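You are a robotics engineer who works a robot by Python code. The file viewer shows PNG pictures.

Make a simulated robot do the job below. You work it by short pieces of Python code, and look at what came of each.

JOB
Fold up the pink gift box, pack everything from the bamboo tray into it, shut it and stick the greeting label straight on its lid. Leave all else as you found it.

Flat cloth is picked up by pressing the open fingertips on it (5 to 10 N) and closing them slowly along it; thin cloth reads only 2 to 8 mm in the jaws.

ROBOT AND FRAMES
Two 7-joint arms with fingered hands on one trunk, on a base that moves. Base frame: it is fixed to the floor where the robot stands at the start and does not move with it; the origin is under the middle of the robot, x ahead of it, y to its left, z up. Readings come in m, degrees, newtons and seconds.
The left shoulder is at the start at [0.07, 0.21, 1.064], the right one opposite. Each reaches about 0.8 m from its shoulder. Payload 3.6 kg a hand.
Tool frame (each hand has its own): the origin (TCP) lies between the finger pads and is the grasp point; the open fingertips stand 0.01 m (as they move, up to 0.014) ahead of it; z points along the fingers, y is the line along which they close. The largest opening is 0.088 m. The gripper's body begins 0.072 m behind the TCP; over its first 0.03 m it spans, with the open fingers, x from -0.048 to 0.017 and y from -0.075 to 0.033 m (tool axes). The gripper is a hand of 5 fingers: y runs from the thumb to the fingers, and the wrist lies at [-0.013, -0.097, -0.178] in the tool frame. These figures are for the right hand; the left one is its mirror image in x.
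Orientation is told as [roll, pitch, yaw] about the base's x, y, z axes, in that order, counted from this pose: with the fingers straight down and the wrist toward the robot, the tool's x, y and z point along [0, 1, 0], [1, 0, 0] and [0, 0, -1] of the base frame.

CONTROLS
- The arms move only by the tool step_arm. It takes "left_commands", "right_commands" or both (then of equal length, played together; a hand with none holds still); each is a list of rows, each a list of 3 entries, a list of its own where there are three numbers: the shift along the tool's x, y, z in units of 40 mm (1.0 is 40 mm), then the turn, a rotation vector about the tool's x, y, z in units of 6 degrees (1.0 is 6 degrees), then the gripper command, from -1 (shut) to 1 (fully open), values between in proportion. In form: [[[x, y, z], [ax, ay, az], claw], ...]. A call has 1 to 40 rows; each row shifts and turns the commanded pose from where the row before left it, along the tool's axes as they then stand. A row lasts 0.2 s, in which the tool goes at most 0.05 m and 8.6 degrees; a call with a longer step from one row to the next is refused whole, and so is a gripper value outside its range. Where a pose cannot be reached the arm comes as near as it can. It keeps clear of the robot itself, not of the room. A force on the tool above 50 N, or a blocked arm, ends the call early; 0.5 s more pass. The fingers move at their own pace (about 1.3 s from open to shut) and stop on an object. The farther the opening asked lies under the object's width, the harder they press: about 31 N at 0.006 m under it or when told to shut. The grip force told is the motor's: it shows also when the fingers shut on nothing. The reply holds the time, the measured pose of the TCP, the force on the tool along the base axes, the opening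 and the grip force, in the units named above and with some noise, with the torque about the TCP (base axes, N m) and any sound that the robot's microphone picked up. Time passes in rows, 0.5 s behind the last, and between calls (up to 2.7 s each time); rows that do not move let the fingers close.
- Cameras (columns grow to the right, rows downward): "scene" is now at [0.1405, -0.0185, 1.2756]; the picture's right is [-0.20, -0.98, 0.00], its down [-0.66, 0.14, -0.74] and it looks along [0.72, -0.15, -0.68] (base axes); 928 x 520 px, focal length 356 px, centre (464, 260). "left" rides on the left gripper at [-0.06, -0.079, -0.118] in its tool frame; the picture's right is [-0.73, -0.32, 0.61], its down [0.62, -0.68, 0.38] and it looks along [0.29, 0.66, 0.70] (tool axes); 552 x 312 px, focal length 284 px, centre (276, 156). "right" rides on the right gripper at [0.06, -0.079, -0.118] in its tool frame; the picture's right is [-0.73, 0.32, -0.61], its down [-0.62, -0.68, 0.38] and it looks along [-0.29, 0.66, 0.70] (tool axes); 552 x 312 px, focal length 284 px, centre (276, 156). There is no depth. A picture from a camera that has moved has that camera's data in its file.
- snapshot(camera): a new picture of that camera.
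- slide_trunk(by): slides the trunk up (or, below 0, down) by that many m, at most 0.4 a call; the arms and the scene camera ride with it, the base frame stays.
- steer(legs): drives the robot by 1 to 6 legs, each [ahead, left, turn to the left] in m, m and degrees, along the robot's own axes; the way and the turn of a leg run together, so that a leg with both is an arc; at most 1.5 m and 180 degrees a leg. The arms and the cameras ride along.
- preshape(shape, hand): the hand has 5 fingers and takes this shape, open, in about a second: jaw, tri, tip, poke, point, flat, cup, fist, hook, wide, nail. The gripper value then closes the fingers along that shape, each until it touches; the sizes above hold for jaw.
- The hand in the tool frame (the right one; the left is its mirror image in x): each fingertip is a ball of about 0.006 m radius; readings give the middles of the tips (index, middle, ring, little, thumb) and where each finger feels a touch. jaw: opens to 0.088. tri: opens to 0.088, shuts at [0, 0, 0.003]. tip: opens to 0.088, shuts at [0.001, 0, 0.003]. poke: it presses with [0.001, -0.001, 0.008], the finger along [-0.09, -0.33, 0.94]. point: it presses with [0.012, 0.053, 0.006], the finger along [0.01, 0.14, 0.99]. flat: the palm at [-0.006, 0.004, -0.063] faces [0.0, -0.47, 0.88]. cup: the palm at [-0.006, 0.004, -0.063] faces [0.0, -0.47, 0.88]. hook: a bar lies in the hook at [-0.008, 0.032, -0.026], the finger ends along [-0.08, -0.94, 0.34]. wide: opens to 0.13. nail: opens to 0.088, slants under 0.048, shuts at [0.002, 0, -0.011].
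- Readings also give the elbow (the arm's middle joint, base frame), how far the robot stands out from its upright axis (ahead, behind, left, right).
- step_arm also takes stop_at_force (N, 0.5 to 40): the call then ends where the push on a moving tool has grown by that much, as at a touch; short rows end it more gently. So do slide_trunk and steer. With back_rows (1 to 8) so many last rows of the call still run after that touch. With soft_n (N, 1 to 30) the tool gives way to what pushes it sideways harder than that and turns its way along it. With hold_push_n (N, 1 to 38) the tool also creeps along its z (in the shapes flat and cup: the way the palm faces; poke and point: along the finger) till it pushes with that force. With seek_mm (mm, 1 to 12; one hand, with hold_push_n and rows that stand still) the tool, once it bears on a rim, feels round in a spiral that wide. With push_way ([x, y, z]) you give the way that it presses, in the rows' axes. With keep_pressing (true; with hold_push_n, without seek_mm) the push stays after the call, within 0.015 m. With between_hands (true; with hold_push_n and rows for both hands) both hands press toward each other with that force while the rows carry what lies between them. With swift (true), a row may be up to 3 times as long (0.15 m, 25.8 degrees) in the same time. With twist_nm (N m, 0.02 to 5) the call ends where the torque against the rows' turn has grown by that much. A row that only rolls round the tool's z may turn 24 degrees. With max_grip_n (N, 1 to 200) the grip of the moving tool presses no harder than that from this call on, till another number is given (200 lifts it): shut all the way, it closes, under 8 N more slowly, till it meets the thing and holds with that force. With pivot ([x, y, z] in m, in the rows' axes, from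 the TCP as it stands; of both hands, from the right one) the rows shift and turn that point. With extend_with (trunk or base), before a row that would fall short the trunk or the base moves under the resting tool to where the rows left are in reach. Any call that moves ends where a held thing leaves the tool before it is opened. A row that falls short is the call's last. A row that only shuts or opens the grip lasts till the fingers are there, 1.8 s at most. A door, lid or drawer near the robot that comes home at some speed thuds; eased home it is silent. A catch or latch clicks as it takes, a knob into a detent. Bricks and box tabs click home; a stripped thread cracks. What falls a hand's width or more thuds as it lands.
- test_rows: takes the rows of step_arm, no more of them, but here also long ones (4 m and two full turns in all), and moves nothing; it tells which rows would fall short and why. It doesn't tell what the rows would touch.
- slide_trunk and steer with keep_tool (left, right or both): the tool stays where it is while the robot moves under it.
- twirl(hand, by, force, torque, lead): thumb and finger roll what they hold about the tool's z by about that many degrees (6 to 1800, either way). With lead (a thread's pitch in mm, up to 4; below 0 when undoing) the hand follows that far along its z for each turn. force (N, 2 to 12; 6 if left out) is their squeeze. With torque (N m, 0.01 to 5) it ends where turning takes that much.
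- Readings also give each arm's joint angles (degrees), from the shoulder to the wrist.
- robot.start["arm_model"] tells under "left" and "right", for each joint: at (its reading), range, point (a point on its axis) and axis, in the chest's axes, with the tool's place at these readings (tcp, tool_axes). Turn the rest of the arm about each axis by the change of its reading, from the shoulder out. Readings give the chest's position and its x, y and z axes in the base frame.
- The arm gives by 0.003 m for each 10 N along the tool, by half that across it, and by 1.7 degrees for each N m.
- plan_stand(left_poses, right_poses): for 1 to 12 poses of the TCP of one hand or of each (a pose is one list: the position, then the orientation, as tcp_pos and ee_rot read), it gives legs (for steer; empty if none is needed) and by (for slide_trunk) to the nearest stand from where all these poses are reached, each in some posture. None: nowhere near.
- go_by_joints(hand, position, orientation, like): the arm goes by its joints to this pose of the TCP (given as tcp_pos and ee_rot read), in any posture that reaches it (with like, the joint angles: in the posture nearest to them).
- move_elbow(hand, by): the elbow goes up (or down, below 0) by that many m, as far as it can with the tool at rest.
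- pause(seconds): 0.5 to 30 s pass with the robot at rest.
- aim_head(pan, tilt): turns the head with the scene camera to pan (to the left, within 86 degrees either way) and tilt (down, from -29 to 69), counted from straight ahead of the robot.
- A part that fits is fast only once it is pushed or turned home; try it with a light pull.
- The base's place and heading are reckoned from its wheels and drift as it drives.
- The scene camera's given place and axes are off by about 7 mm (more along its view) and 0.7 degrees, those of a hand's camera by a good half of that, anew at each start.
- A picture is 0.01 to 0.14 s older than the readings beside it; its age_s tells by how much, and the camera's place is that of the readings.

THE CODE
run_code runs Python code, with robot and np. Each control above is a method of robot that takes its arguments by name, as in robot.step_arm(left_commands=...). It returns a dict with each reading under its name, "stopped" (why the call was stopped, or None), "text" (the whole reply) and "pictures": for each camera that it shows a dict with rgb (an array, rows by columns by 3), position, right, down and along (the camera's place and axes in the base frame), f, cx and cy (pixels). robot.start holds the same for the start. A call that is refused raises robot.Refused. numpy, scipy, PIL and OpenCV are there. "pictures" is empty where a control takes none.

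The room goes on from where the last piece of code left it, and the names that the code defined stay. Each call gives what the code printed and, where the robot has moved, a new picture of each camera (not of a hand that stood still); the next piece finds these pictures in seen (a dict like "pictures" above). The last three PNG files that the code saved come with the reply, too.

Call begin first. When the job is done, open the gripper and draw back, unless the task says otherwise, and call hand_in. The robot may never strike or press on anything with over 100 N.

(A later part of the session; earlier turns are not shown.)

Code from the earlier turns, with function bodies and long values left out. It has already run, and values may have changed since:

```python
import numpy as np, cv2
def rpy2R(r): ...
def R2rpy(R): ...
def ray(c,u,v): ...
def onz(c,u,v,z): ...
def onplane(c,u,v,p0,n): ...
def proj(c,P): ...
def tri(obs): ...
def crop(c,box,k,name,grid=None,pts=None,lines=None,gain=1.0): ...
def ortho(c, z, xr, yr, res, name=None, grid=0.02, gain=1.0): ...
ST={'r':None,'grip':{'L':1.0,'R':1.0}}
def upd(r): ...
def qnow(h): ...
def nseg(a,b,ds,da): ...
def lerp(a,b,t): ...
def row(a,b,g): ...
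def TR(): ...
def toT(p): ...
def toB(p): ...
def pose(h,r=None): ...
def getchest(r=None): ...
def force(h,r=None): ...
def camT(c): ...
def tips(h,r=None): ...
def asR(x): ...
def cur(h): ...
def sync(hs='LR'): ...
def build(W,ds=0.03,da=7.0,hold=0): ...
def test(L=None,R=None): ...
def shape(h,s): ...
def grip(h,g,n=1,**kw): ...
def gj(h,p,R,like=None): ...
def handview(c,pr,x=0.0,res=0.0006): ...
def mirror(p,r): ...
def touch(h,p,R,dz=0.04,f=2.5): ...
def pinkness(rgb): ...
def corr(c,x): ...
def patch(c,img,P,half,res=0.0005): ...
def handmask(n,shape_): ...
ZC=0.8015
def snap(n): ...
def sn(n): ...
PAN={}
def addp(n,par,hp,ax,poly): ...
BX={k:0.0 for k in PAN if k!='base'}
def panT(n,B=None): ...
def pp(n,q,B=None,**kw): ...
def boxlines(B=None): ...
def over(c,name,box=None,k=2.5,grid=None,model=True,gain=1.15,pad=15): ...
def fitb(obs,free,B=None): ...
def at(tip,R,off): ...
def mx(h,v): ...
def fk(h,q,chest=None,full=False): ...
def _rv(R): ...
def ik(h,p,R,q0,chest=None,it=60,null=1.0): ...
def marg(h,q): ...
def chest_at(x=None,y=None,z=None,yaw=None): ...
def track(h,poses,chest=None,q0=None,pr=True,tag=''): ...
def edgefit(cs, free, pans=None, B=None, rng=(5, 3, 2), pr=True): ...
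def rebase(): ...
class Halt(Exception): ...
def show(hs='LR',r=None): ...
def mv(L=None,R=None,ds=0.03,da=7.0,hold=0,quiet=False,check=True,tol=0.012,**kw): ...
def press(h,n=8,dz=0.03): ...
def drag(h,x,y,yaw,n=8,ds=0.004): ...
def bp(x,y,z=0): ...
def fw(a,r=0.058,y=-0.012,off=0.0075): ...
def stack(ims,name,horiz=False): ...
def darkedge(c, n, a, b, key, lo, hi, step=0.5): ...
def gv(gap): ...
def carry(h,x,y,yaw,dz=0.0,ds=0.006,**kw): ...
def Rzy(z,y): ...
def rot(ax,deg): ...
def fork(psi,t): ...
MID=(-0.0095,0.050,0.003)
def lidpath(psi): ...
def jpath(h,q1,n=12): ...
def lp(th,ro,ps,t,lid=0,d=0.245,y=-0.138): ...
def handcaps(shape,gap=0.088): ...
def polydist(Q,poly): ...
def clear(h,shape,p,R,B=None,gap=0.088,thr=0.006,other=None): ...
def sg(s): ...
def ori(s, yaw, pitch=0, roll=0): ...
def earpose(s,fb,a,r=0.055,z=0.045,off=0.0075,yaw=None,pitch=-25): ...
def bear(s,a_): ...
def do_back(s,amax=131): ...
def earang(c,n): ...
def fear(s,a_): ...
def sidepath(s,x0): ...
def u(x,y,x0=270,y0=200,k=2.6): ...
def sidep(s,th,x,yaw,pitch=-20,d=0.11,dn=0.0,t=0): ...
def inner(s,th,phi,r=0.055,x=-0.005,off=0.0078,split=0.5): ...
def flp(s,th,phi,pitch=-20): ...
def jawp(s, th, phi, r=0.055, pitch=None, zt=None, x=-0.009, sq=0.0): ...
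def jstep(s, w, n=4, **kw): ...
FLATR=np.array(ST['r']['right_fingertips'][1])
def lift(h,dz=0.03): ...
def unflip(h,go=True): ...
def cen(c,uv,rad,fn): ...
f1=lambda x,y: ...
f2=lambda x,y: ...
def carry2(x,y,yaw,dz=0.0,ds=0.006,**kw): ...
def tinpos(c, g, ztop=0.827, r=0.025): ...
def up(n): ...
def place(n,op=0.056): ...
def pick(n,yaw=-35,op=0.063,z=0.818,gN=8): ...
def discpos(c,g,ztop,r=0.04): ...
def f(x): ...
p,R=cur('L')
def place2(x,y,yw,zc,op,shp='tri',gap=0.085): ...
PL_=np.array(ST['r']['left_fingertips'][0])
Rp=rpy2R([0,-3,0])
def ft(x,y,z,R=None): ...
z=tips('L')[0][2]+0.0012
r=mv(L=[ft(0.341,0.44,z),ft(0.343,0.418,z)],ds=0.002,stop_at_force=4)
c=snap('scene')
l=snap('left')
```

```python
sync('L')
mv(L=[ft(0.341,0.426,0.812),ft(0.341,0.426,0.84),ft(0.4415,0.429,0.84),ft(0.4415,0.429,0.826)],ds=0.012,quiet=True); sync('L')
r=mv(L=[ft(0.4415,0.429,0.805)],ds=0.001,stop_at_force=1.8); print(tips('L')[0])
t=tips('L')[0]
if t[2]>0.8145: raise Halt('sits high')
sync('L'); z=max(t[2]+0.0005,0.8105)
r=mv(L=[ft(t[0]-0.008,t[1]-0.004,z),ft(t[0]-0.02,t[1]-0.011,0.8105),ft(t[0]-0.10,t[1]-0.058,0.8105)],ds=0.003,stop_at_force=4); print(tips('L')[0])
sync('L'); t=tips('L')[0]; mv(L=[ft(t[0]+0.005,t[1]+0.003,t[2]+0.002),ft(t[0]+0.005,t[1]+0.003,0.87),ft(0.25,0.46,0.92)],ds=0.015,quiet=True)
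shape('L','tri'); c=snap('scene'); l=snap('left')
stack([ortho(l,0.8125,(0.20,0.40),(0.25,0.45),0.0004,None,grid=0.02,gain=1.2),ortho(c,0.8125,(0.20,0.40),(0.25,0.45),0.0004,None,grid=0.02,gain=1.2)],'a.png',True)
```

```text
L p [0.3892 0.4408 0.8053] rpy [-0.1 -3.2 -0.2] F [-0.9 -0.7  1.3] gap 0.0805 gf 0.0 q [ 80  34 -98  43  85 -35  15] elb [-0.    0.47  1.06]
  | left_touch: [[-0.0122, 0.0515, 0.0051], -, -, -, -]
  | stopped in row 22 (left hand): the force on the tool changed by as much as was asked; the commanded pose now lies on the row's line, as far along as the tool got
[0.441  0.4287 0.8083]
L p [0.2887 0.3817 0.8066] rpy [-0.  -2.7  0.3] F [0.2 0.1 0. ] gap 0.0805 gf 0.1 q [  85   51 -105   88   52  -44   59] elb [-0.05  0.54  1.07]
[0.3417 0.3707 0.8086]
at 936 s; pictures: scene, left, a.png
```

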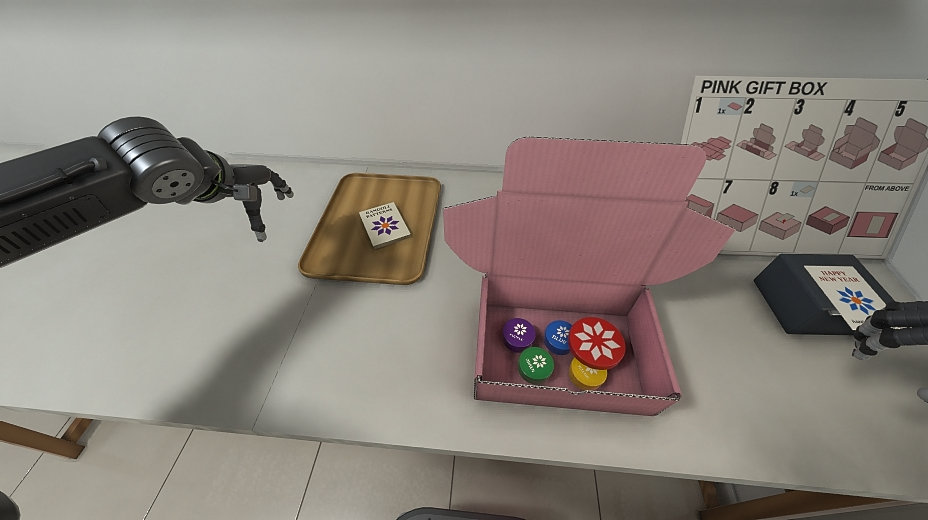

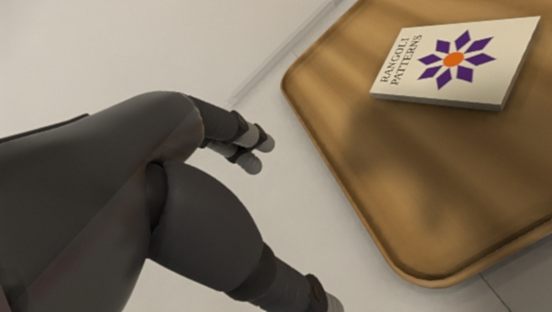

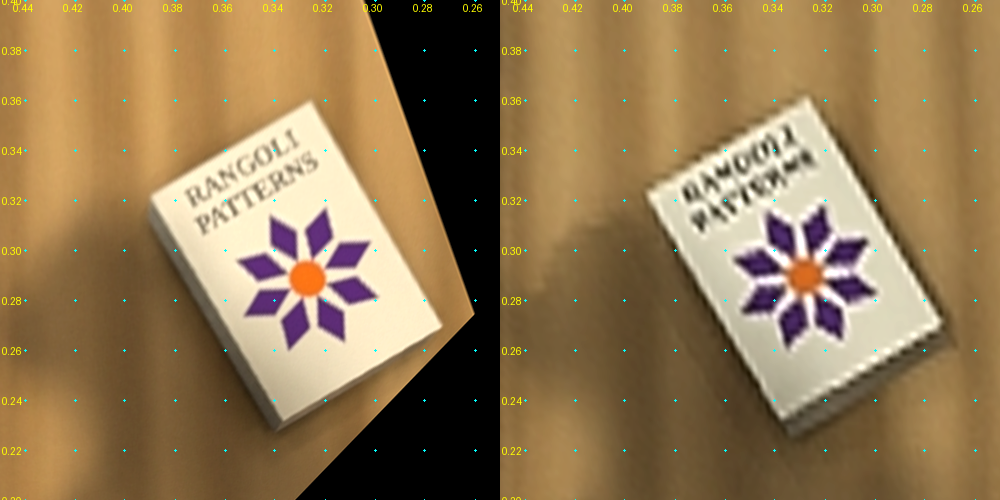

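```python
BC=np.array([0.2965,0.3315]); sync('L')
mv(L=[([0.27,0.38,0.90],[0,0,-40],1.0),([BC[0],BC[1],0.86],[0,0,-60])],quiet=True); sync('L')
mv(L=[([BC[0],BC[1],0.826],[0,0,-60])],ds=0.008,hold=1,quiet=True); sync('L')
r=mv(L=[([BC[0],BC[1],0.804],None)],ds=0.0015,stop_at_force=2); print(tips('L')[:,2])
if pose('L')[0][2]>0.815: raise Halt('high')
sync('L'); p,R=pose('L'); mv(L=[(p+[0,0,0.001],None)],quiet=True)
r=mv(L=[(None,None,-1)],hold=4,max_grip_n=10)
if not 0.062<r['left_finger_gap']<0.078: raise Halt('bad grip')
sync('L'); p,R=pose('L'); mv(L=[(p+[0,0,0.025],None)],ds=0.004,hold=2)
l=snap('left'); ortho(l,0.8125+pose('L')[0][2]-p[2],(0.22,0.38),(0.26,0.40),0.0004,'a.png',grid=0.02,gain=1.2)
```

```text
L p [0.2962 0.331  0.8136] rpy [ -0.2  -0.2 -60.1] F [ 0.7 -0.3  0.2] gap 0.0802 gf 0.1 q [ 78  41 -90  62 115 -51 -52] elb [-0.02  0.5   1.05]
  | stopped in row 11 (left hand): the force on the tool changed by as much as was asked; the commanded pose now lies on the row's line, as far along as the tool got
[0.8118 0.8107 0.8603 0.8654 0.8122]
L p [0.2961 0.3311 0.8136] rpy [ -0.1  -0.2 -60.1] Fm [-0.   0.1 -0.1] gap 0.0667 gf 10.1 q [ 78  41 -90  62 115 -51 -52] elb [-0.02  0.5   1.05]
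  | left_touch: [[-0.0067, 0.039, 0.0029], [0.008, 0.0392, 0.0033], -, -, [-0.0002, -0.0367, 0.0009]]
L p [0.295  0.331  0.8391] rpy [ -0.1  -0.1 -60.1] Fm [ 0.3  0.5 -0.4] gap 0.0667 gf 10.0 q [ 80  42 -90  64 114 -54 -49] elb [-0.02  0.5   1.07]
  | left_touch: [[-0.0085, 0.0389, 0.0027], [0.0077, 0.039, 0.0036], -, -, [-0.0004, -0.0366, 0.0003]]
at 948 s; pictures: scene, left, a.png
```

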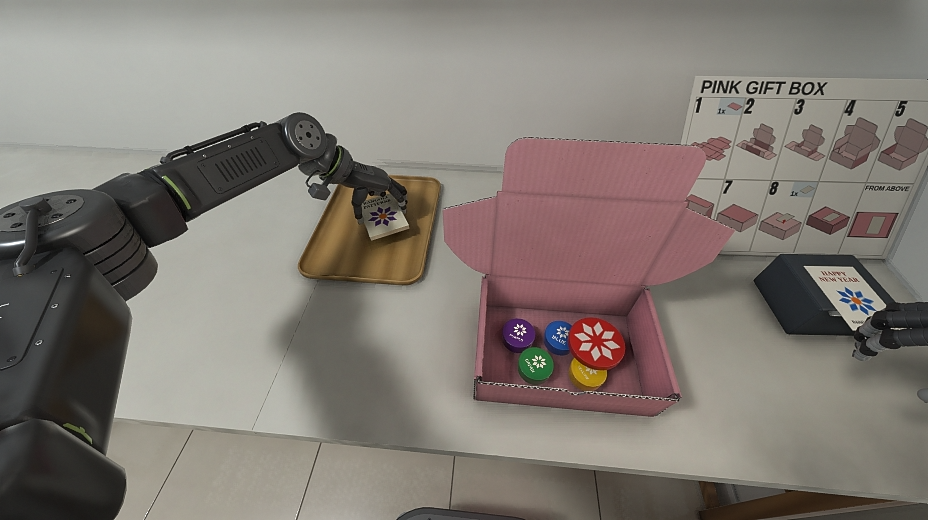

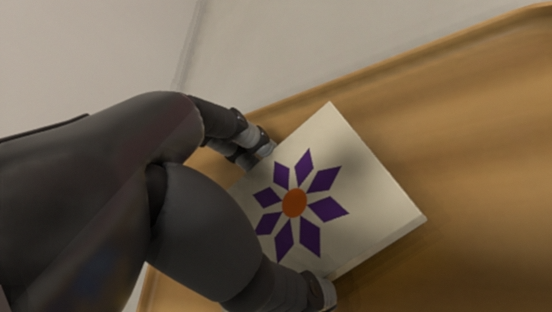

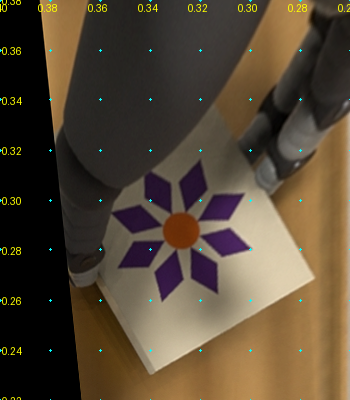

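```python
p,R=cur('L'); mv(L=[([p[0]-0.02,p[1],0.90],None),([0.20,0.33,0.935],[0,0,-65]),([0.10,0.30,0.935],[0,0,-80])],ds=0.02,da=5,quiet=True)
place2(0.011,0.050,90,0.033,0.084,gap=0.084)
c=snap('scene'); edgefit([c],['x','y','yaw','B','lid'],pans=['lid','tuck','wR','wL','F','oR','oL'],rng=(4,2))
ortho(c,0.834,(-0.05,0.15),(-0.14,0.14),0.0004,'a.png',grid=0.02,gain=1.3)
```

```text
['', '', '']
L p [0.0588 0.0522 0.8364] rpy [  0.3   0.  -89.9] F [0.9 0.  0.3] gap 0.0667 gf 10.2 q [ 82  27 -98 111  82 -45  -6] elb [0.02 0.44 1.06]
  | left_touch: [[-0.007, 0.0391, 0.0031], [0.0069, 0.0389, 0.0041], -, -, [-0.0008, -0.0364, 0.0027]]
  | stopped in row 14 (left hand): the force on the tool changed by as much as was asked; the commanded pose now lies on the row's line, as far along as the tool got
{'x': 0.0468, 'y': 0.0018, 'yaw': 0.1, 'B': 86.8, 'lid': -0.1} n 174 med 0.33
at 969 s; pictures: scene, left, a.png
```

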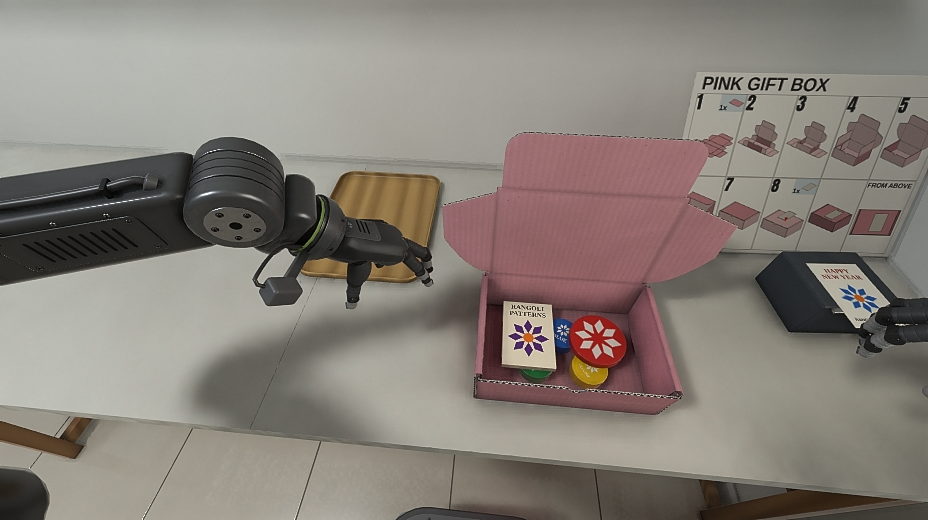

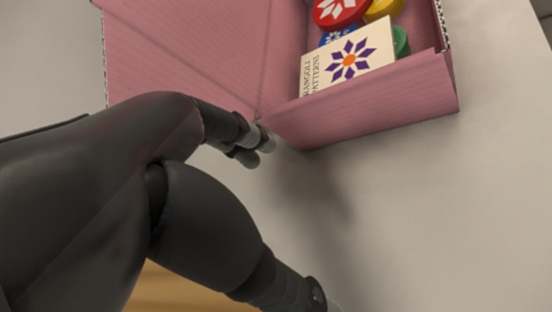

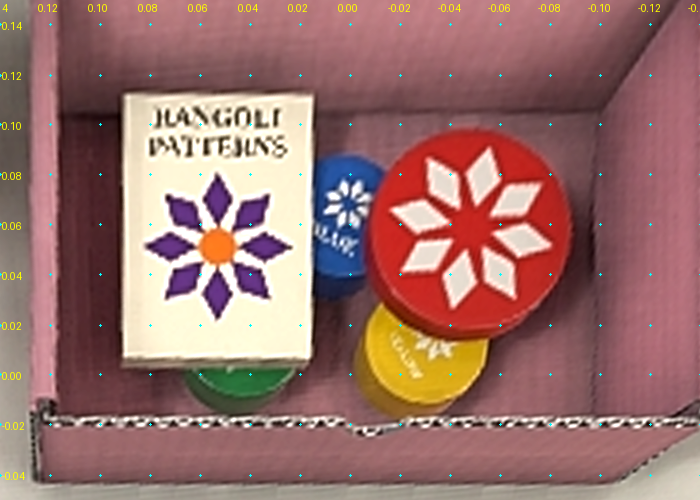

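```python
BX.update(wL=0,wR=5,tuck=0,F=87); PT=(0.0118,0.0523,0.0)
def wingpose(s,a,r=0.057,d=0.112,yaw=None,pitch=-28,B=None):
    if yaw is None: yaw=np.interp(a,[0,40,125],[84,78,50])
    return at(pp('w'+s,[0.157+d,sg(s)*(0.1125+r),-0.0075],B=B,**{'w'+s:a}),ori(s,yaw,pitch),mx(s,PT))
def tuckpinch(h,y,dz=0.0,yaw=0,pitch=-3): return (pp('tuck',[0.3125+0.016+dz,y]),rpy2R([0,pitch,BX['yaw']+yaw]))
for cx in (-0.38,-0.43):
  for cz in (1.17,1.25,1.32):
    ch=chest_at(x=cx,y=0,z=cz)
    track('L',[tuckpinch('L',-0.08,0.08),tuckpinch('L',-0.08)],ch,tag=str((cx,cz)))
    track('R',[wingpose('R',a_) for a_ in (-12,0,40,80,125)],ch)
print(clear('L','jaw',*tuckpinch('L',-0.08),gap=0.002,thr=0.004))
for a_ in (-12,0,30,60,90,110,125): print(a_,clear('R','point',*wingpose('R',a_),B=dict(BX,wR=max(a_,5)),other=('L','jaw',*tuckpinch('L',-0.08),0.002)))
```

```text
(-0.38, 1.17) L score 16 ['16/j6', '22/j6'] q0 [ 132    2 -115   89   92  -65   86] elb [-0.07  0.2   1.37] [-0.06  0.18  1.34]
 R score 12 ['16/j6', '17/j6', '20/j5', '26/j4', '12/j4'] q0 [ 71  56 -78  75 146 -65 -85] elb [-0.12 -0.45  1.11] [-0.2  -0.5   1.13]
(-0.38, 1.25) L score 16 ['16/j6', '20/j6'] q0 [ 122    2 -116   94   79  -65   96] elb [-0.04  0.2   1.4 ] [-0.03  0.18  1.37]
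 R score 20 ['21/j6', '23/j6', '36/j3', '33/j4', '20/j4'] q0 [  81   50 -110   67   -9   60   72] elb [-0.1  -0.43  1.21] [-0.18 -0.48  1.21]
(-0.38, 1.32) L score 15 ['16/j6', '19/j6'] q0 [ 112    2 -117   95   68  -65  103] elb [-0.02  0.19  1.42] [-0.01  0.18  1.38]
 R score 18 ['18/j6', '20/j6', '36/j6', '42/j4', '29/j4'] q0 [  69   44 -104   55  -10   63   66] elb [-0.09 -0.4   1.23] [-0.2  -0.47  1.2 ]
(-0.43, 1.17) L score 15 ['15/j6', '22/j6'] q0 [ 125    1 -114   77   91  -66   77] elb [-0.11  0.19  1.34] [-0.09  0.18  1.31]
 R score 13 ['13/j6', '15/j6', '25/j3', '22/j3', '14/j3'] q0 [  94   42 -120   55   -1   68   76] elb [-0.12 -0.4   1.17] [-0.2  -0.47  1.21]
(-0.43, 1.25) L score 16 ['16/j6', '21/j6'] q0 [ 116    2 -114   82   78  -65   86] elb [-0.08  0.19  1.37] [-0.07  0.18  1.34]
 R score 11 ['11/j6', '13/j6', '31/j6', '33/j3', '30/j4'] q0 [  80   38 -112   45   -4   70   70] elb [-0.11 -0.38  1.19] [-0.2  -0.47  1.21]
(-0.43, 1.32) L score 16 ['16/j6', '20/j6'] q0 [ 106    2 -113   83   67  -65   91] elb [-0.06  0.19  1.39] [-0.06  0.18  1.35]
 R score -0 ['1/j6', '4/j6', '22/j5', '24/j5', '33/j5'] q0 [  65   27  -91   21  160  -80 -113] elb [-0.1  -0.32  1.2 ] [-0.2  -0.46  1.22]
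little/tuck:-2 thumb/tuck:-2 index/tuck:-1 middle/tuck:-1 palm/tuck:-1 ring/tuck:-1
-12 
0 index/wR:5
30 index/wR:0
60 index/wR:0
90 index/wR:-1
110 index/wR:-1
125 index/wR:-1
at 969 s; pictures: none, as the robot has not moved
```

```python
import inspect
print(BX)
for h in 'LR':
    try: show(h)
    except Exception as e: print(e)
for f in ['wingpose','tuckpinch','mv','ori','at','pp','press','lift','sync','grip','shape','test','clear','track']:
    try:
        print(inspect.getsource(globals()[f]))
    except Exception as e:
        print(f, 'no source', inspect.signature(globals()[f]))
c=snap('scene')
over(c,'a.png',None,2) if False else None
```

```text
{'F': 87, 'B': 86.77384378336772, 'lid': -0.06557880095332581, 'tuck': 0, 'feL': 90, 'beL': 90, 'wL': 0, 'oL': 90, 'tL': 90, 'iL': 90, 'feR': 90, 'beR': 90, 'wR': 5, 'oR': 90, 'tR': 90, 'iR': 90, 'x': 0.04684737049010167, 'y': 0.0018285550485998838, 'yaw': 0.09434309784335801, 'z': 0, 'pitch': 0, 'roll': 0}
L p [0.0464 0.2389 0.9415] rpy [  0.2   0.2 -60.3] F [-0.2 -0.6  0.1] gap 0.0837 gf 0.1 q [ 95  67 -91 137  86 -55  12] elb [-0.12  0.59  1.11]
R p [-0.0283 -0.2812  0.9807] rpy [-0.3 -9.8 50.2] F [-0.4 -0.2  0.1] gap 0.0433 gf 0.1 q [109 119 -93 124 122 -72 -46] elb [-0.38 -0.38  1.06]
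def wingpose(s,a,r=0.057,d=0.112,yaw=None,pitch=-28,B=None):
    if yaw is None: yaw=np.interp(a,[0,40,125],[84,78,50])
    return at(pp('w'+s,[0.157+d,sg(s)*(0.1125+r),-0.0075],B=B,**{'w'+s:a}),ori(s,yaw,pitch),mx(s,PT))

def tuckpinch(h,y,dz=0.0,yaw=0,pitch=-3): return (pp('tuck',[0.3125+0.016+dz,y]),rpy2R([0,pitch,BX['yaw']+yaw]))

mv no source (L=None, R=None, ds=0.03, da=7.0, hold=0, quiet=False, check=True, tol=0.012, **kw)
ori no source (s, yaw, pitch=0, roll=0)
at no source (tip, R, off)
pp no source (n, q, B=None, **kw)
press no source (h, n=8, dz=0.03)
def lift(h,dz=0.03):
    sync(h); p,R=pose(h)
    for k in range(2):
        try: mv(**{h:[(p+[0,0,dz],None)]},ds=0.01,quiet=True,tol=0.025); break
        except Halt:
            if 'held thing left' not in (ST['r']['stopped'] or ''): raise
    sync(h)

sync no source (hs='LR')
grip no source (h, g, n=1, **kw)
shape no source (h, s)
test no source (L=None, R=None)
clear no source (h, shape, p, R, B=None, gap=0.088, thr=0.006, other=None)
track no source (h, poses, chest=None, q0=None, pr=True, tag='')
at 969 s; pictures: none, as the robot has not moved
```

```python
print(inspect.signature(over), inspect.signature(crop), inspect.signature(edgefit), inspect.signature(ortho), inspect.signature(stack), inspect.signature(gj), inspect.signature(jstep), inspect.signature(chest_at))
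c=snap('scene')
crop(c,(0,0,928,520),1.5,'a.png')
print(PAN.keys())
for k in ['lid','tuck','wR','wL']: print(k, PAN[k])
print(PT, FLATR, MID)
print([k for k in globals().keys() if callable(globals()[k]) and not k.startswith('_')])
```

```text
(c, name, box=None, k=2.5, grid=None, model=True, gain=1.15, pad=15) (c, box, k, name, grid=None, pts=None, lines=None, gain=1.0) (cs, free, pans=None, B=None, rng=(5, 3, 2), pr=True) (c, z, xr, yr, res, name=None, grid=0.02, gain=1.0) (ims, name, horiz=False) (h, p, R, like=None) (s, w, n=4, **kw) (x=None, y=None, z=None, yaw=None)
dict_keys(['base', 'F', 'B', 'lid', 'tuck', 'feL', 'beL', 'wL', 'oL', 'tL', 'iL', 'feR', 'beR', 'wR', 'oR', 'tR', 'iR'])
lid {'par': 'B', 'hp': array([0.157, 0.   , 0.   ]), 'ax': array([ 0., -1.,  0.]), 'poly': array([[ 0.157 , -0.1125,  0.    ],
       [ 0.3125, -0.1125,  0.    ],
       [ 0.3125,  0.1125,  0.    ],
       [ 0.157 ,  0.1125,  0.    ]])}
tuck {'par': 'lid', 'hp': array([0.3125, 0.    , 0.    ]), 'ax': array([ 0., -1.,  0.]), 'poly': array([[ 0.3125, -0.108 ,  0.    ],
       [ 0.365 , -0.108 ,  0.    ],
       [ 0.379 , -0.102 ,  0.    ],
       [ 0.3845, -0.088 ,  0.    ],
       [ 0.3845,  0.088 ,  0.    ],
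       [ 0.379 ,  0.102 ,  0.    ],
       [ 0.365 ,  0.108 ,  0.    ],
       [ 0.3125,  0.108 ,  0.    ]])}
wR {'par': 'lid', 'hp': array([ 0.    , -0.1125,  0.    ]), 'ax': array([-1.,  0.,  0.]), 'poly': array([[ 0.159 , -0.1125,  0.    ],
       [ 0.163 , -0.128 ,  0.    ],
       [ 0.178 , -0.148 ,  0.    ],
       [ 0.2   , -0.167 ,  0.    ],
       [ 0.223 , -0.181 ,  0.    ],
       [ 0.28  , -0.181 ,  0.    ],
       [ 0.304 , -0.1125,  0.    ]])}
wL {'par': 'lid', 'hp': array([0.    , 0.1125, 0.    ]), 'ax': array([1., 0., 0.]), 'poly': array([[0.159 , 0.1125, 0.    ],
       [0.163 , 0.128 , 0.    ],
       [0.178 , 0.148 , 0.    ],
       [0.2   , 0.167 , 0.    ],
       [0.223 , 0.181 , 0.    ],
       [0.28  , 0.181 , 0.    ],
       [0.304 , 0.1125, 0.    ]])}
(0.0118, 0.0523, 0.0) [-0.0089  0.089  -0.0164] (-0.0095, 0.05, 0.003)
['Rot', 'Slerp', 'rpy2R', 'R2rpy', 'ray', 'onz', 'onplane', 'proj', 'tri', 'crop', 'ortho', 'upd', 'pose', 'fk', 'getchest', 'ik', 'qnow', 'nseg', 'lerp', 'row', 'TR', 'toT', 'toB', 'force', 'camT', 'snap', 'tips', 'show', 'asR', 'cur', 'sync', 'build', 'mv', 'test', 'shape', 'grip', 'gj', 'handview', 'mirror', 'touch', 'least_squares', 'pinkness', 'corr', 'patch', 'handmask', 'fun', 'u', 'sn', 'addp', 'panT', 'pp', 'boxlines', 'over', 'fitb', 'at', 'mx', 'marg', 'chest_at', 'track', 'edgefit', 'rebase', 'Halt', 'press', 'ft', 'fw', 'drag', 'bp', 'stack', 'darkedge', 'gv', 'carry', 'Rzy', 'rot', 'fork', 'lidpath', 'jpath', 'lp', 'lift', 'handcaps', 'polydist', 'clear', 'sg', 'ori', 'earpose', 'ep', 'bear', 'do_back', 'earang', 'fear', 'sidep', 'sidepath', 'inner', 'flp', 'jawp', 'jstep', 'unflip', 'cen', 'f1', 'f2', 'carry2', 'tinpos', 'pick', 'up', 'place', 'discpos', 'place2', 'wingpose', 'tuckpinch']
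at 969 s; pictures: a.png
```

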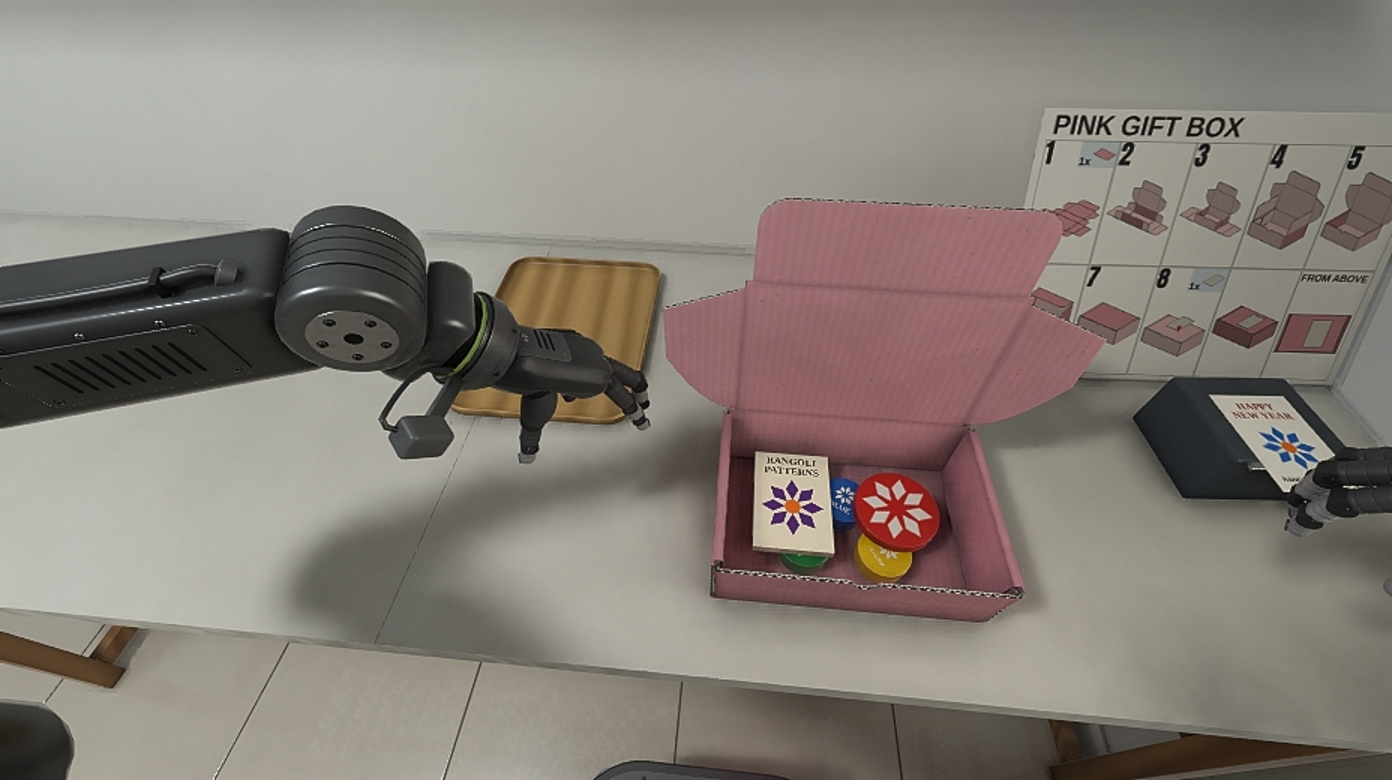

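```python
ch=chest_at(-0.38,0.01,1.25)
for s,o in (('R','L'),('L','R')):
    ps=[wingpose(s,a) for a in (-12,0,20,40,60,80,100,121)]
    track(s,ps,ch,tag='wing'+s)
    tp=tuckpinch(o,sg(s)*0.08,0.004)
    track(o,[(tp[0]+[0,0,0.08],tp[1]),tp],ch,tag='pinch'+o)
    for a,(p,R) in zip((-12,0,20,40,60,80,100,121),ps):
        B=dict(BX); B['w'+s]=max(a,0)
        print(a,np.round(p,3),np.round(R2rpy(R)),clear(s,'point',p,R,B=B,other=(o,'jaw',tp[0],tp[1],0.003)))
    print(np.round(tp[0],3),clear(o,'jaw',tp[0],tp[1],gap=0.003))
```

```text
wingR R score 19 ['19/j6', '21/j6', '28/j6', '35/j6', '37/j3', '34/j4', '26/j4', '21/j4'] q0 [  80   51 -108   66  -11   62   72] elb [-0.1  -0.42  1.2 ] [-0.19 -0.48  1.21]
pinchL L score 16 ['16/j6', '20/j2'] q0 [ 123    1 -116   93   80  -65   97] elb [-0.05  0.2   1.41] [-0.03  0.18  1.37]
-12 [ 0.163 -0.212  0.966] [  0. -28.  84.] 
0 [ 0.151 -0.215  0.966] [  0. -28.  84.] index/wR:0
20 [ 0.129 -0.214  0.967] [  0. -28.  81.] index/wR:0
40 [ 0.108 -0.207  0.968] [ -0. -28.  78.] index/wR:0
60 [ 0.088 -0.193  0.969] [ -0. -28.  72.] index/wR:0
80 [ 0.073 -0.175  0.97 ] [  0. -28.  65.] index/wR:-1
100 [ 0.065 -0.154  0.97 ] [  0. -28.  58.] index/wR:-1
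121 [ 0.065 -0.131  0.97 ] [  0. -28.  51.] index/wR:-1
[ 0.14  -0.078  1.055] little/tuck:-2 thumb/tuck:-1 index/tuck:0 middle/tuck:0 ring/tuck:0 palm/tuck:3
wingL L score 20 ['23/j6', '24/j6', '31/j6', '35/j3', '34/j3', '32/j4', '25/j4', '20/j4'] q0 [  82   50 -111   69   -9   58   72] elb [-0.1   0.44  1.21] [-0.18  0.49  1.21]
pinchR R score 16 ['16/j6', '21/j6'] q0 [ 123    4 -116   96   79  -65   97] elb [-0.05 -0.19  1.41] [-0.03 -0.18  1.37]
-12 [0.162 0.216 0.966] [  0. -28. -84.] 
0 [0.151 0.219 0.966] [  0. -28. -84.] index/wL:0
20 [0.128 0.218 0.967] [  0. -28. -81.] index/wL:0
40 [0.107 0.211 0.968] [  0. -28. -78.] index/wL:0
60 [0.087 0.197 0.969] [ -0. -28. -71.] index/wL:0
80 [0.073 0.178 0.97 ] [ -0. -28. -65.] index/wL:-1
100 [0.065 0.157 0.97 ] [  0. -28. -58.] index/wL:-1
121 [0.064 0.135 0.97 ] [  0. -28. -51.] index/wL:-1
[0.14  0.082 1.055] little/tuck:-2 thumb/tuck:-1 index/tuck:0 middle/tuck:0 ring/tuck:0 palm/tuck:3
at 969 s; pictures: none, as the robot has not moved
```

```python
am=robot.start['arm_model']['right']
print([j['range'] for j in am['joints']] if 'joints' in am else am.keys())
for s,o in (('R','L'),('L','R')):
    ps=[wingpose(s,a) for a in (-12,0,20,40,60,80,100,121)]
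    track(s,ps,ch,q0=qnow(s),tag='wing'+s)
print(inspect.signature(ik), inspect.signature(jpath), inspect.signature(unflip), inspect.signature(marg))
```

```text
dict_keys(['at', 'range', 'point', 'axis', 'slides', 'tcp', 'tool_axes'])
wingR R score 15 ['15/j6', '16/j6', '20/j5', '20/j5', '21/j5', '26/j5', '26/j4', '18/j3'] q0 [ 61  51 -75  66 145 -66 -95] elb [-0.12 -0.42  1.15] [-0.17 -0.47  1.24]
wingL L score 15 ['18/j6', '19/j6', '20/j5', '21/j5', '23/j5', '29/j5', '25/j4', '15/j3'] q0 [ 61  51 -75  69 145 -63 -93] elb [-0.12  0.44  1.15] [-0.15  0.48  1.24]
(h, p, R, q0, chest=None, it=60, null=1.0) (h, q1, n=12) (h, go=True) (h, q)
at 969 s; pictures: none, as the robot has not moved
```

```python
sync()
upd(robot.slide_trunk(by=0.145)); sync()
p,R=pose('R')
mv(R=[(p+[0.0,0.06,0],None)])
cp=toT(np.array(ST['r']['chest position'])) ; print(cp)
upd(robot.steer(legs=[[-0.38-cp[0],0.01-cp[1],0]])); sync()
print(ST['r']['stopped'],toT(np.array(ST['r']['chest position'])),ST['r']['robot x, y, heading'],ST['r']['stands out'])
upd(robot.aim_head(pan=0,tilt=45))
show('L');show('R')
c=snap('scene'); over(c,'a.png')
```

```text
R p [-0.0287 -0.2223  1.1252] rpy [-0.4 -9.7 50.1] F [-0.4  0.3  0.1] gap 0.0433 gf 0.0 q [104 118 -91 135 119 -63 -36] elb [-0.38 -0.38  1.22]
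[-0.3334  0.1103  1.2457]
None [-0.3816  0.0099  1.2461] [0.227, -0.0219, 16.6] [0.437, 0.267, 0.543, 0.553]
L p [-0.0017  0.1388  1.0843] rpy [  0.    0.1 -60.2] F [ 0.  -0.5 -0.5] gap 0.0837 gf 0.1 q [ 94  68 -91 137  86 -54  12] elb [-0.17  0.49  1.26]
R p [-0.0759 -0.321   1.1256] rpy [-0.4 -9.7 50.2] F [-0.1 -0.5 -0.4] gap 0.0433 gf 0.1 q [104 118 -91 135 119 -63 -36] elb [-0.43 -0.48  1.22]
at 975 s; pictures: scene, right, left, a.png
```

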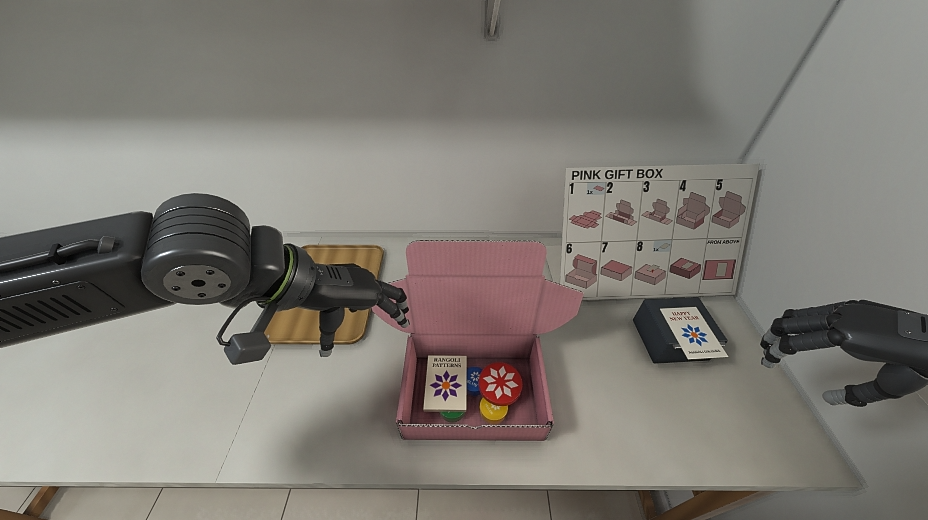

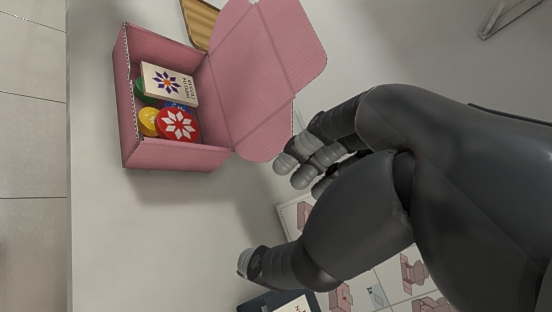

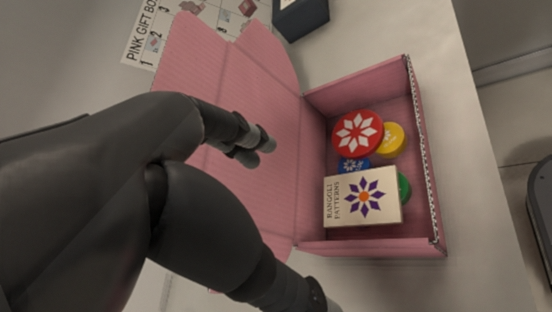

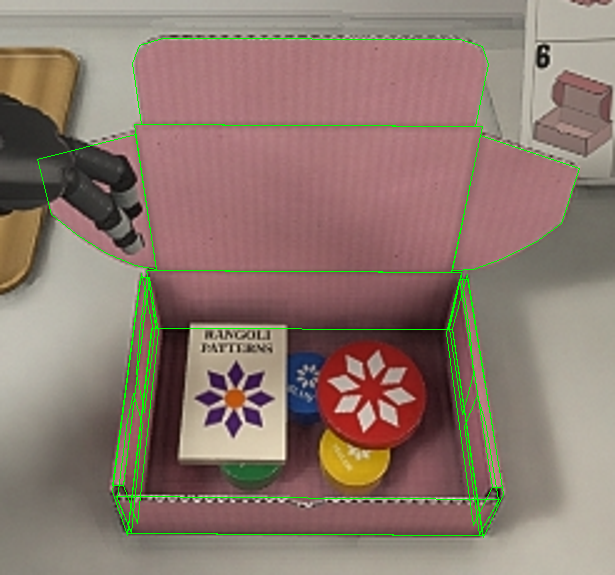

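```python
upd(robot.aim_head(pan=0,tilt=5))
c1=snap('scene'); crop(c1,(0,0,928,520),1.0,'a.png')
upd(robot.aim_head(pan=0,tilt=45))
print(c1.keys(), c1['position'])
```

```text
dict_keys(['position', 'right', 'down', 'along', 'f', 'cx', 'cy', 'age_s', 'rgb']) [-0.2377  0.0176  1.5246]
at 978 s; pictures: scene, a.png
```

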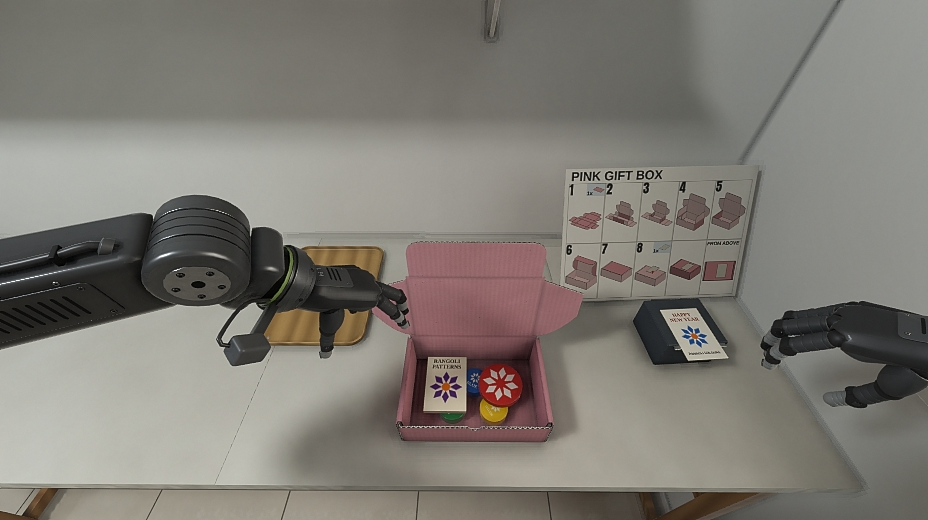

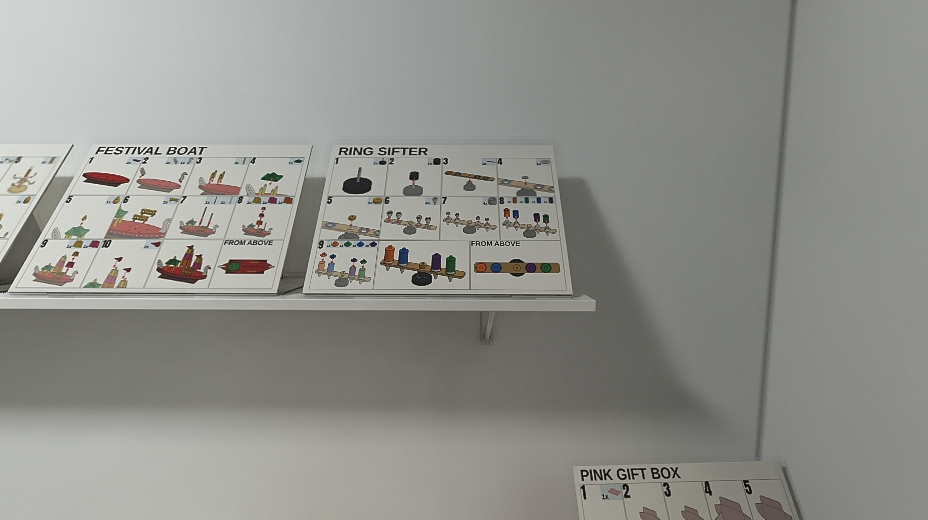

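```python
sync()
shape('L','jaw'); shape('R','point')
sync()
tp=tuckpinch('L',-0.075,0.004)
pL,RL=pose('L')
w0=wingpose('R',-12)
Lw=[(np.array([0.0,0.10,1.15]),rpy2R([0,0,-40]),gv(0.05)),(tp[0]+[0,0,0.09],tp[1],gv(0.05))]
Rw=[(np.array([0.05,-0.30,1.12]),ori('R',70,-20),1.0),(w0[0]+[0.0,-0.05,0.10],w0[1],1.0)]
print(test(L=Lw,R=Rw))
mv(L=Lw,R=Rw)
cs=[snap('scene'),snap('left'),snap('right')]
over(cs[0],'a.png')
```

```text
every row is in reach
left fingertips at the last pose, as now bent (base frame): [[0.804, 0.057, 1.145], [0.8, 0.07, 1.144], [0.796, 0.084, 1.147], [0.787, 0.094, 1.162], [0.707, 0.033, 1.141]]
right fingertips at the last pose, as now bent (base frame): [[0.812, -0.083, 1.091], [0.845, -0.152, 1.102], [0.858, -0.155, 1.106], [0.869, -0.152, 1.106], [0.813, -0.117, 1.099]]
{'stopped': None, 'text': 'every row is in reach\nleft fingertips at the last pose, as now bent (base frame): [[0.804, 0.057, 1.145], [0.8, 0.07, 1.144], [0.796, 0.084, 1.147], [0.787, 0.094, 1.162], [0.707, 0.033, 1.141]]\nright fingertips at the last pose, as now bent (base frame): [[0.812, -0.083, 1.091], [0.845, -0.152, 1.102], [0.858, -0.155, 1.106], [0.869, -0.152, 1.106], [0.813, -0.117, 1.099]]', 'every row is in reach': '', 'left fingertips at the last pose, as now bent (base frame)': [[0.804, 0.057, 1.145], [0.8, 0.07, 1.144], [0.796, 0.084, 1.147], [0.787, 0.094, 1.162], [0.707, 0.033, 1.141]], 'right fingertips at the last pose, as now bent (base frame)': [[0.812, -0.083, 1.091], [0.845, -0.152, 1.102], [0.858, -0.155, 1.106], [0.869, -0.152, 1.106], [0.813, -0.117, 1.099]], 'pictures': {}}
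L p [ 0.14   -0.0751  1.1438] rpy [-0.  -3.2  0. ] F [-0.6 -1.   0.4] gap 0.0485 gf 0.1 q [ 119    4 -109   95   77  -71   95] elb [-0.04  0.21  1.39]
R p [ 0.1639 -0.2628  1.0661] rpy [  0.3 -28.1  83.7] F [-0.8 -0.1 -0.3] gap 0.0803 gf 0.1 q [ 82  60 -90  69 155 -72 -91] elb [-0.13 -0.45  1.22]
at 985 s; pictures: scene, right, left, a.png
```

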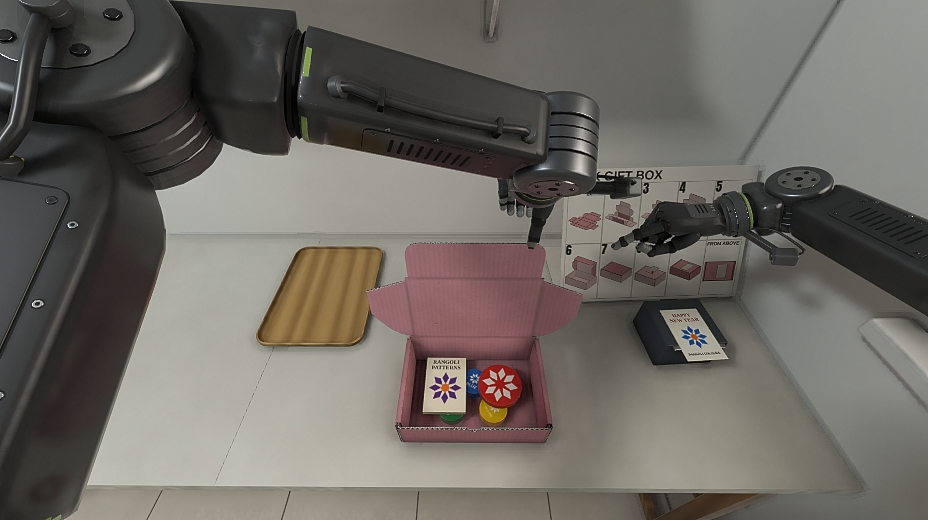

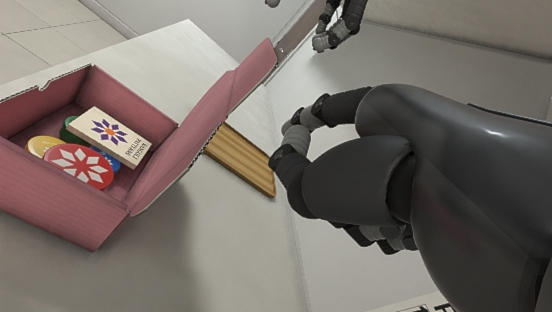

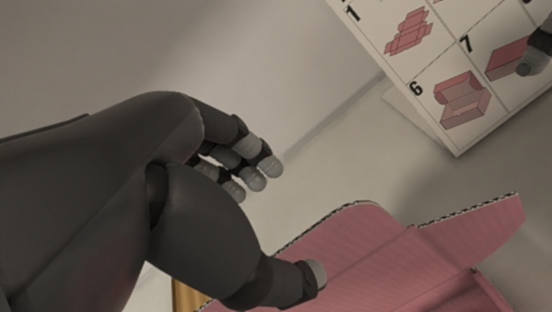

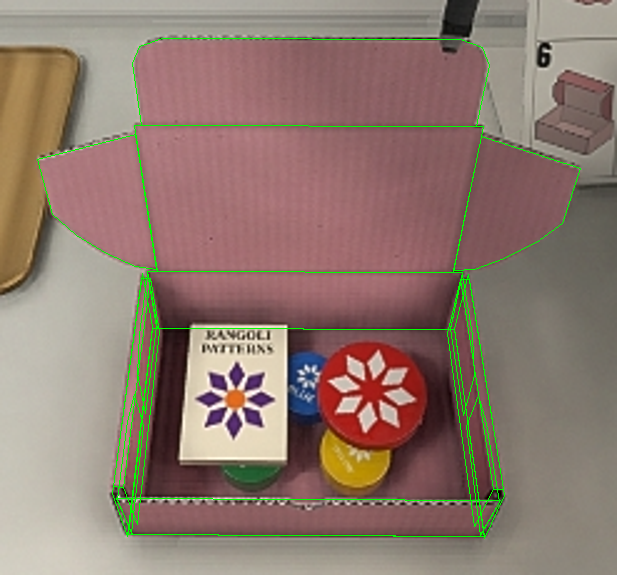

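```python
B0=dict(BX)
res=edgefit(cs,['x','y','yaw','B','lid','wR'],pans=['lid','tuck','wR','wL','F','oR','oL'])
print(BX)
over(cs[1],'a.png',box=(0,0,552,312),k=1.6); over(cs[2],'b.png',box=(0,0,552,312),k=1.6)
print(pp('tuck',[0.3845,-0.075]),pp('tuck',[0.3125,-0.075]),pp('tuck',[0.3845,-0.075],B=B0))
```

```text
{'x': 0.0463, 'y': 0.0016, 'yaw': -0.0, 'B': 86.9, 'lid': -0.5, 'wR': 4.4} n 366 med 0.52
{'F': 87, 'B': 86.93464242532166, 'lid': -0.49446106059457706, 'tuck': 0, 'feL': 90, 'beL': 90, 'wL': 0, 'oL': 90, 'tL': 90, 'iL': 90, 'feR': 90, 'beR': 90, 'wR': 4.377649188832187, 'oR': 90, 'tR': 90, 'iR': 90, 'x': 0.04633741592679443, 'y': 0.0016117478751222474, 'yaw': -0.039003664996972255, 'z': 0, 'pitch': 0, 'roll': 0}
[ 0.1436 -0.0735  1.1064] [ 0.1391 -0.0735  1.0346] [ 0.1434 -0.073   1.1065]
at 985 s; pictures: a.png, b.png
```

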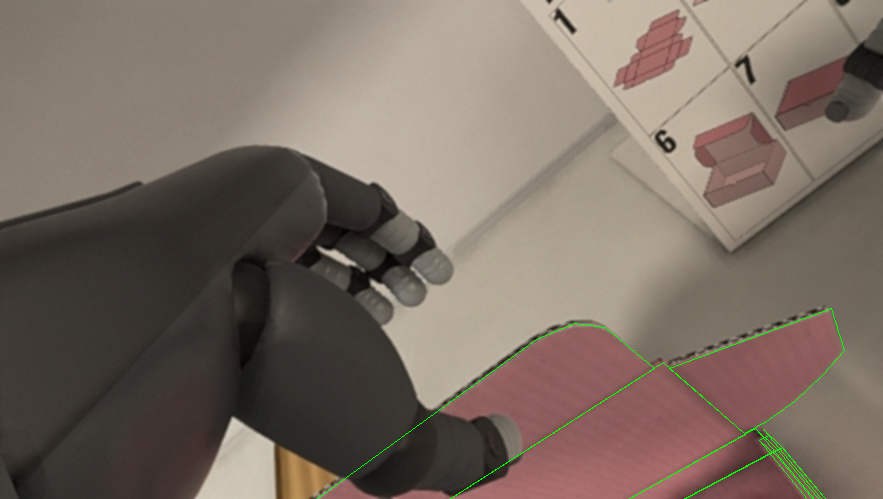

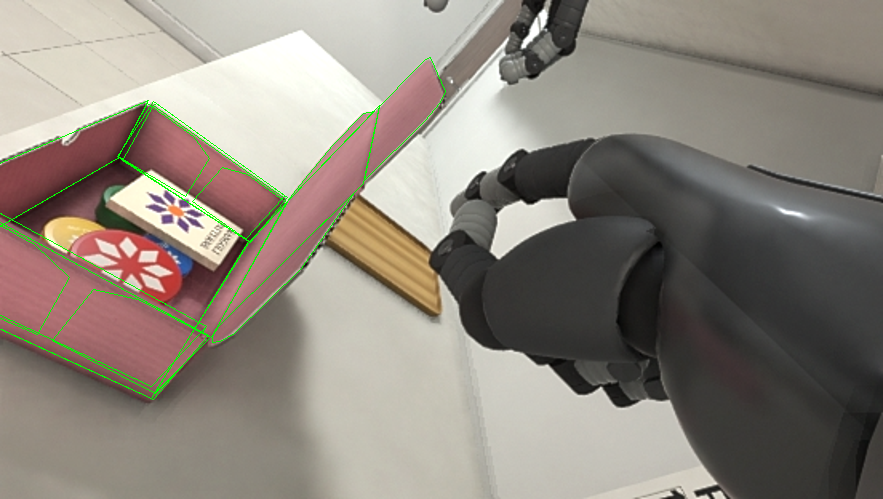

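```python
sync()
tp=tuckpinch('L',-0.075,0.004)
mv(L=[(tp[0]+[0.003,0,0.04],tp[1],gv(0.05))],ds=0.02,quiet=True)
mv(L=[(tp[0],tp[1],gv(0.05))],ds=0.01,stop_at_force=3)
grip('L',-1,2,max_grip_n=25)
show('L'); print(tips('L'))
w0=wingpose('R',-12)
mv(R=[(w0[0]+[0,-0.02,0.04],w0[1]),(w0[0],w0[1])],ds=0.02)
cs=[snap('scene'),snap('left'),snap('right')]
over(cs[0],'a.png')
print(ST['r']['text'])
```

```text
err L [-1.   3.7  1.5] mm 0.2 deg
L p [ 0.1403 -0.0705  1.0556] rpy [ 0.  -3.1  0.1] F [-0.4 -0.4 -0.1] gap 0.0485 gf 0.1 q [ 111    2 -116   97   66  -67  104] elb [-0.02  0.2   1.35]
L p [ 0.1407 -0.0705  1.0554] rpy [ 0.1 -3.3 -0.2] Fm [ 0.2  0.  -0. ] gap 0.0003 gf 24.9 q [ 111    2 -116   97   66  -67  104] elb [-0.02  0.21  1.35]
  | left_touch: [[-0.0042, -0.0016, 0.0021], [0.01, -0.0018, 0.0037], [0.0241, -0.0021, -0.0004], -, [-0.0005, -0.0054, 0.0014]]
  err L [0.3 3.  0.9] mm 0.3 deg
L p [ 0.1407 -0.0705  1.0554] rpy [ 0.1 -3.3 -0.2] Fm [ 0.2  0.  -0. ] gap 0.0003 gf 24.9 q [ 111    2 -116   97   66  -67  104] elb [-0.02  0.21  1.35]
  | left_touch: [[-0.0042, -0.0016, 0.0021], [0.01, -0.0018, 0.0037], [0.0241, -0.0021, -0.0004], -, [-0.0005, -0.0054, 0.0014]]
[[ 0.1418 -0.0755  1.0531]
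 [ 0.142  -0.0599  1.0513]
 [ 0.1425 -0.0464  1.0559]
 [ 0.1729 -0.0344  1.0677]
 [ 0.1331 -0.0713  1.053 ]]
R p [ 0.1603 -0.2109  0.9643] rpy [ -0.4 -27.6  84.5] F [0.1 0.3 0.4] gap 0.0803 gf 0.0 q [ 62  52 -76  68 146 -65 -95] elb [-0.13 -0.42  1.16]
  | left_touch: [[-0.0037, -0.0016, 0.003], [0.0086, -0.0012, 0.003], [0.0242, -0.0017, 0.0004], -, [-0.0003, -0.0048, 0.0021]]
time: 994.2
left_tcp_pos: [0.7549, 0.0498, 1.0555]
left_ee_rot: [0.0, -3.3, 16.4]
left_wrist_force: [0.1, 1.1, 0.1]
left_moment: [0.03, 0.01, -0.14]
left_finger_gap: 0.0003
left_grip_force: 25.0
left_shape: jaw
left_fingertips: [[-0.0035, 0.0011, 0.0025], [0.0095, 0.0009, 0.0045], [0.0244, 0.0006, 0.0001], [0.0356, 0.0315, -0.0093], [0.0003, -0.009, 0.0023]]
left_touch: [[-0.0037, -0.0016, 0.003], [0.0086, -0.0012, 0.003], [0.0242, -0.0017, 0.0004], -, [-0.0003, -0.0048, 0.0021]]
left_joint angles: [111.3, 2.3, -116.0, 96.7, 66.1, -67.2, 103.6]
left_elbow: [0.5197, 0.2727, 1.3459]
right_tcp_pos: [0.814, -0.0794, 0.9643]
right_ee_rot: [-0.4, -27.6, 101.2]
right_wrist_force: [0.0, 0.3, 0.4]
right_moment: [0.01, 0.01, 0.01]
right_finger_gap: 0.0803
right_grip_force: 0.0
right_shape: point
right_fingertips: [[0.0109, 0.052, 0.0], [-0.0083, -0.0061, -0.0483], [-0.0211, -0.0077, -0.0528], [-0.0308, -0.0081, -0.0559], [0.0156, 0.0259, -0.0237]]
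right_joint angles: [62.2, 52.5, -76.0, 68.3, 145.7, -65.3, -94.8]
right_elbow: [0.6011, -0.366, 1.1559]
right joints allow a turn about the tool's z of: [50.0, -20.0]
trunk travel left (down, up): [-0.783, 0.157]
robot x, y, heading: [0.227, -0.0219, 16.6]
stands out: [0.595, 0.267, 0.274, 0.506]
chest position: [0.2341, -0.0238, 1.2464]
chest axes: [[0.958, 0.2866, -0.0033], [-0.2866, 0.9581, 0.0014], [0.0036, -0.0004, 1.0]]
head pan, tilt: [0.1, 44.9]
at 994 s; pictures: scene, right, left, a.png
```

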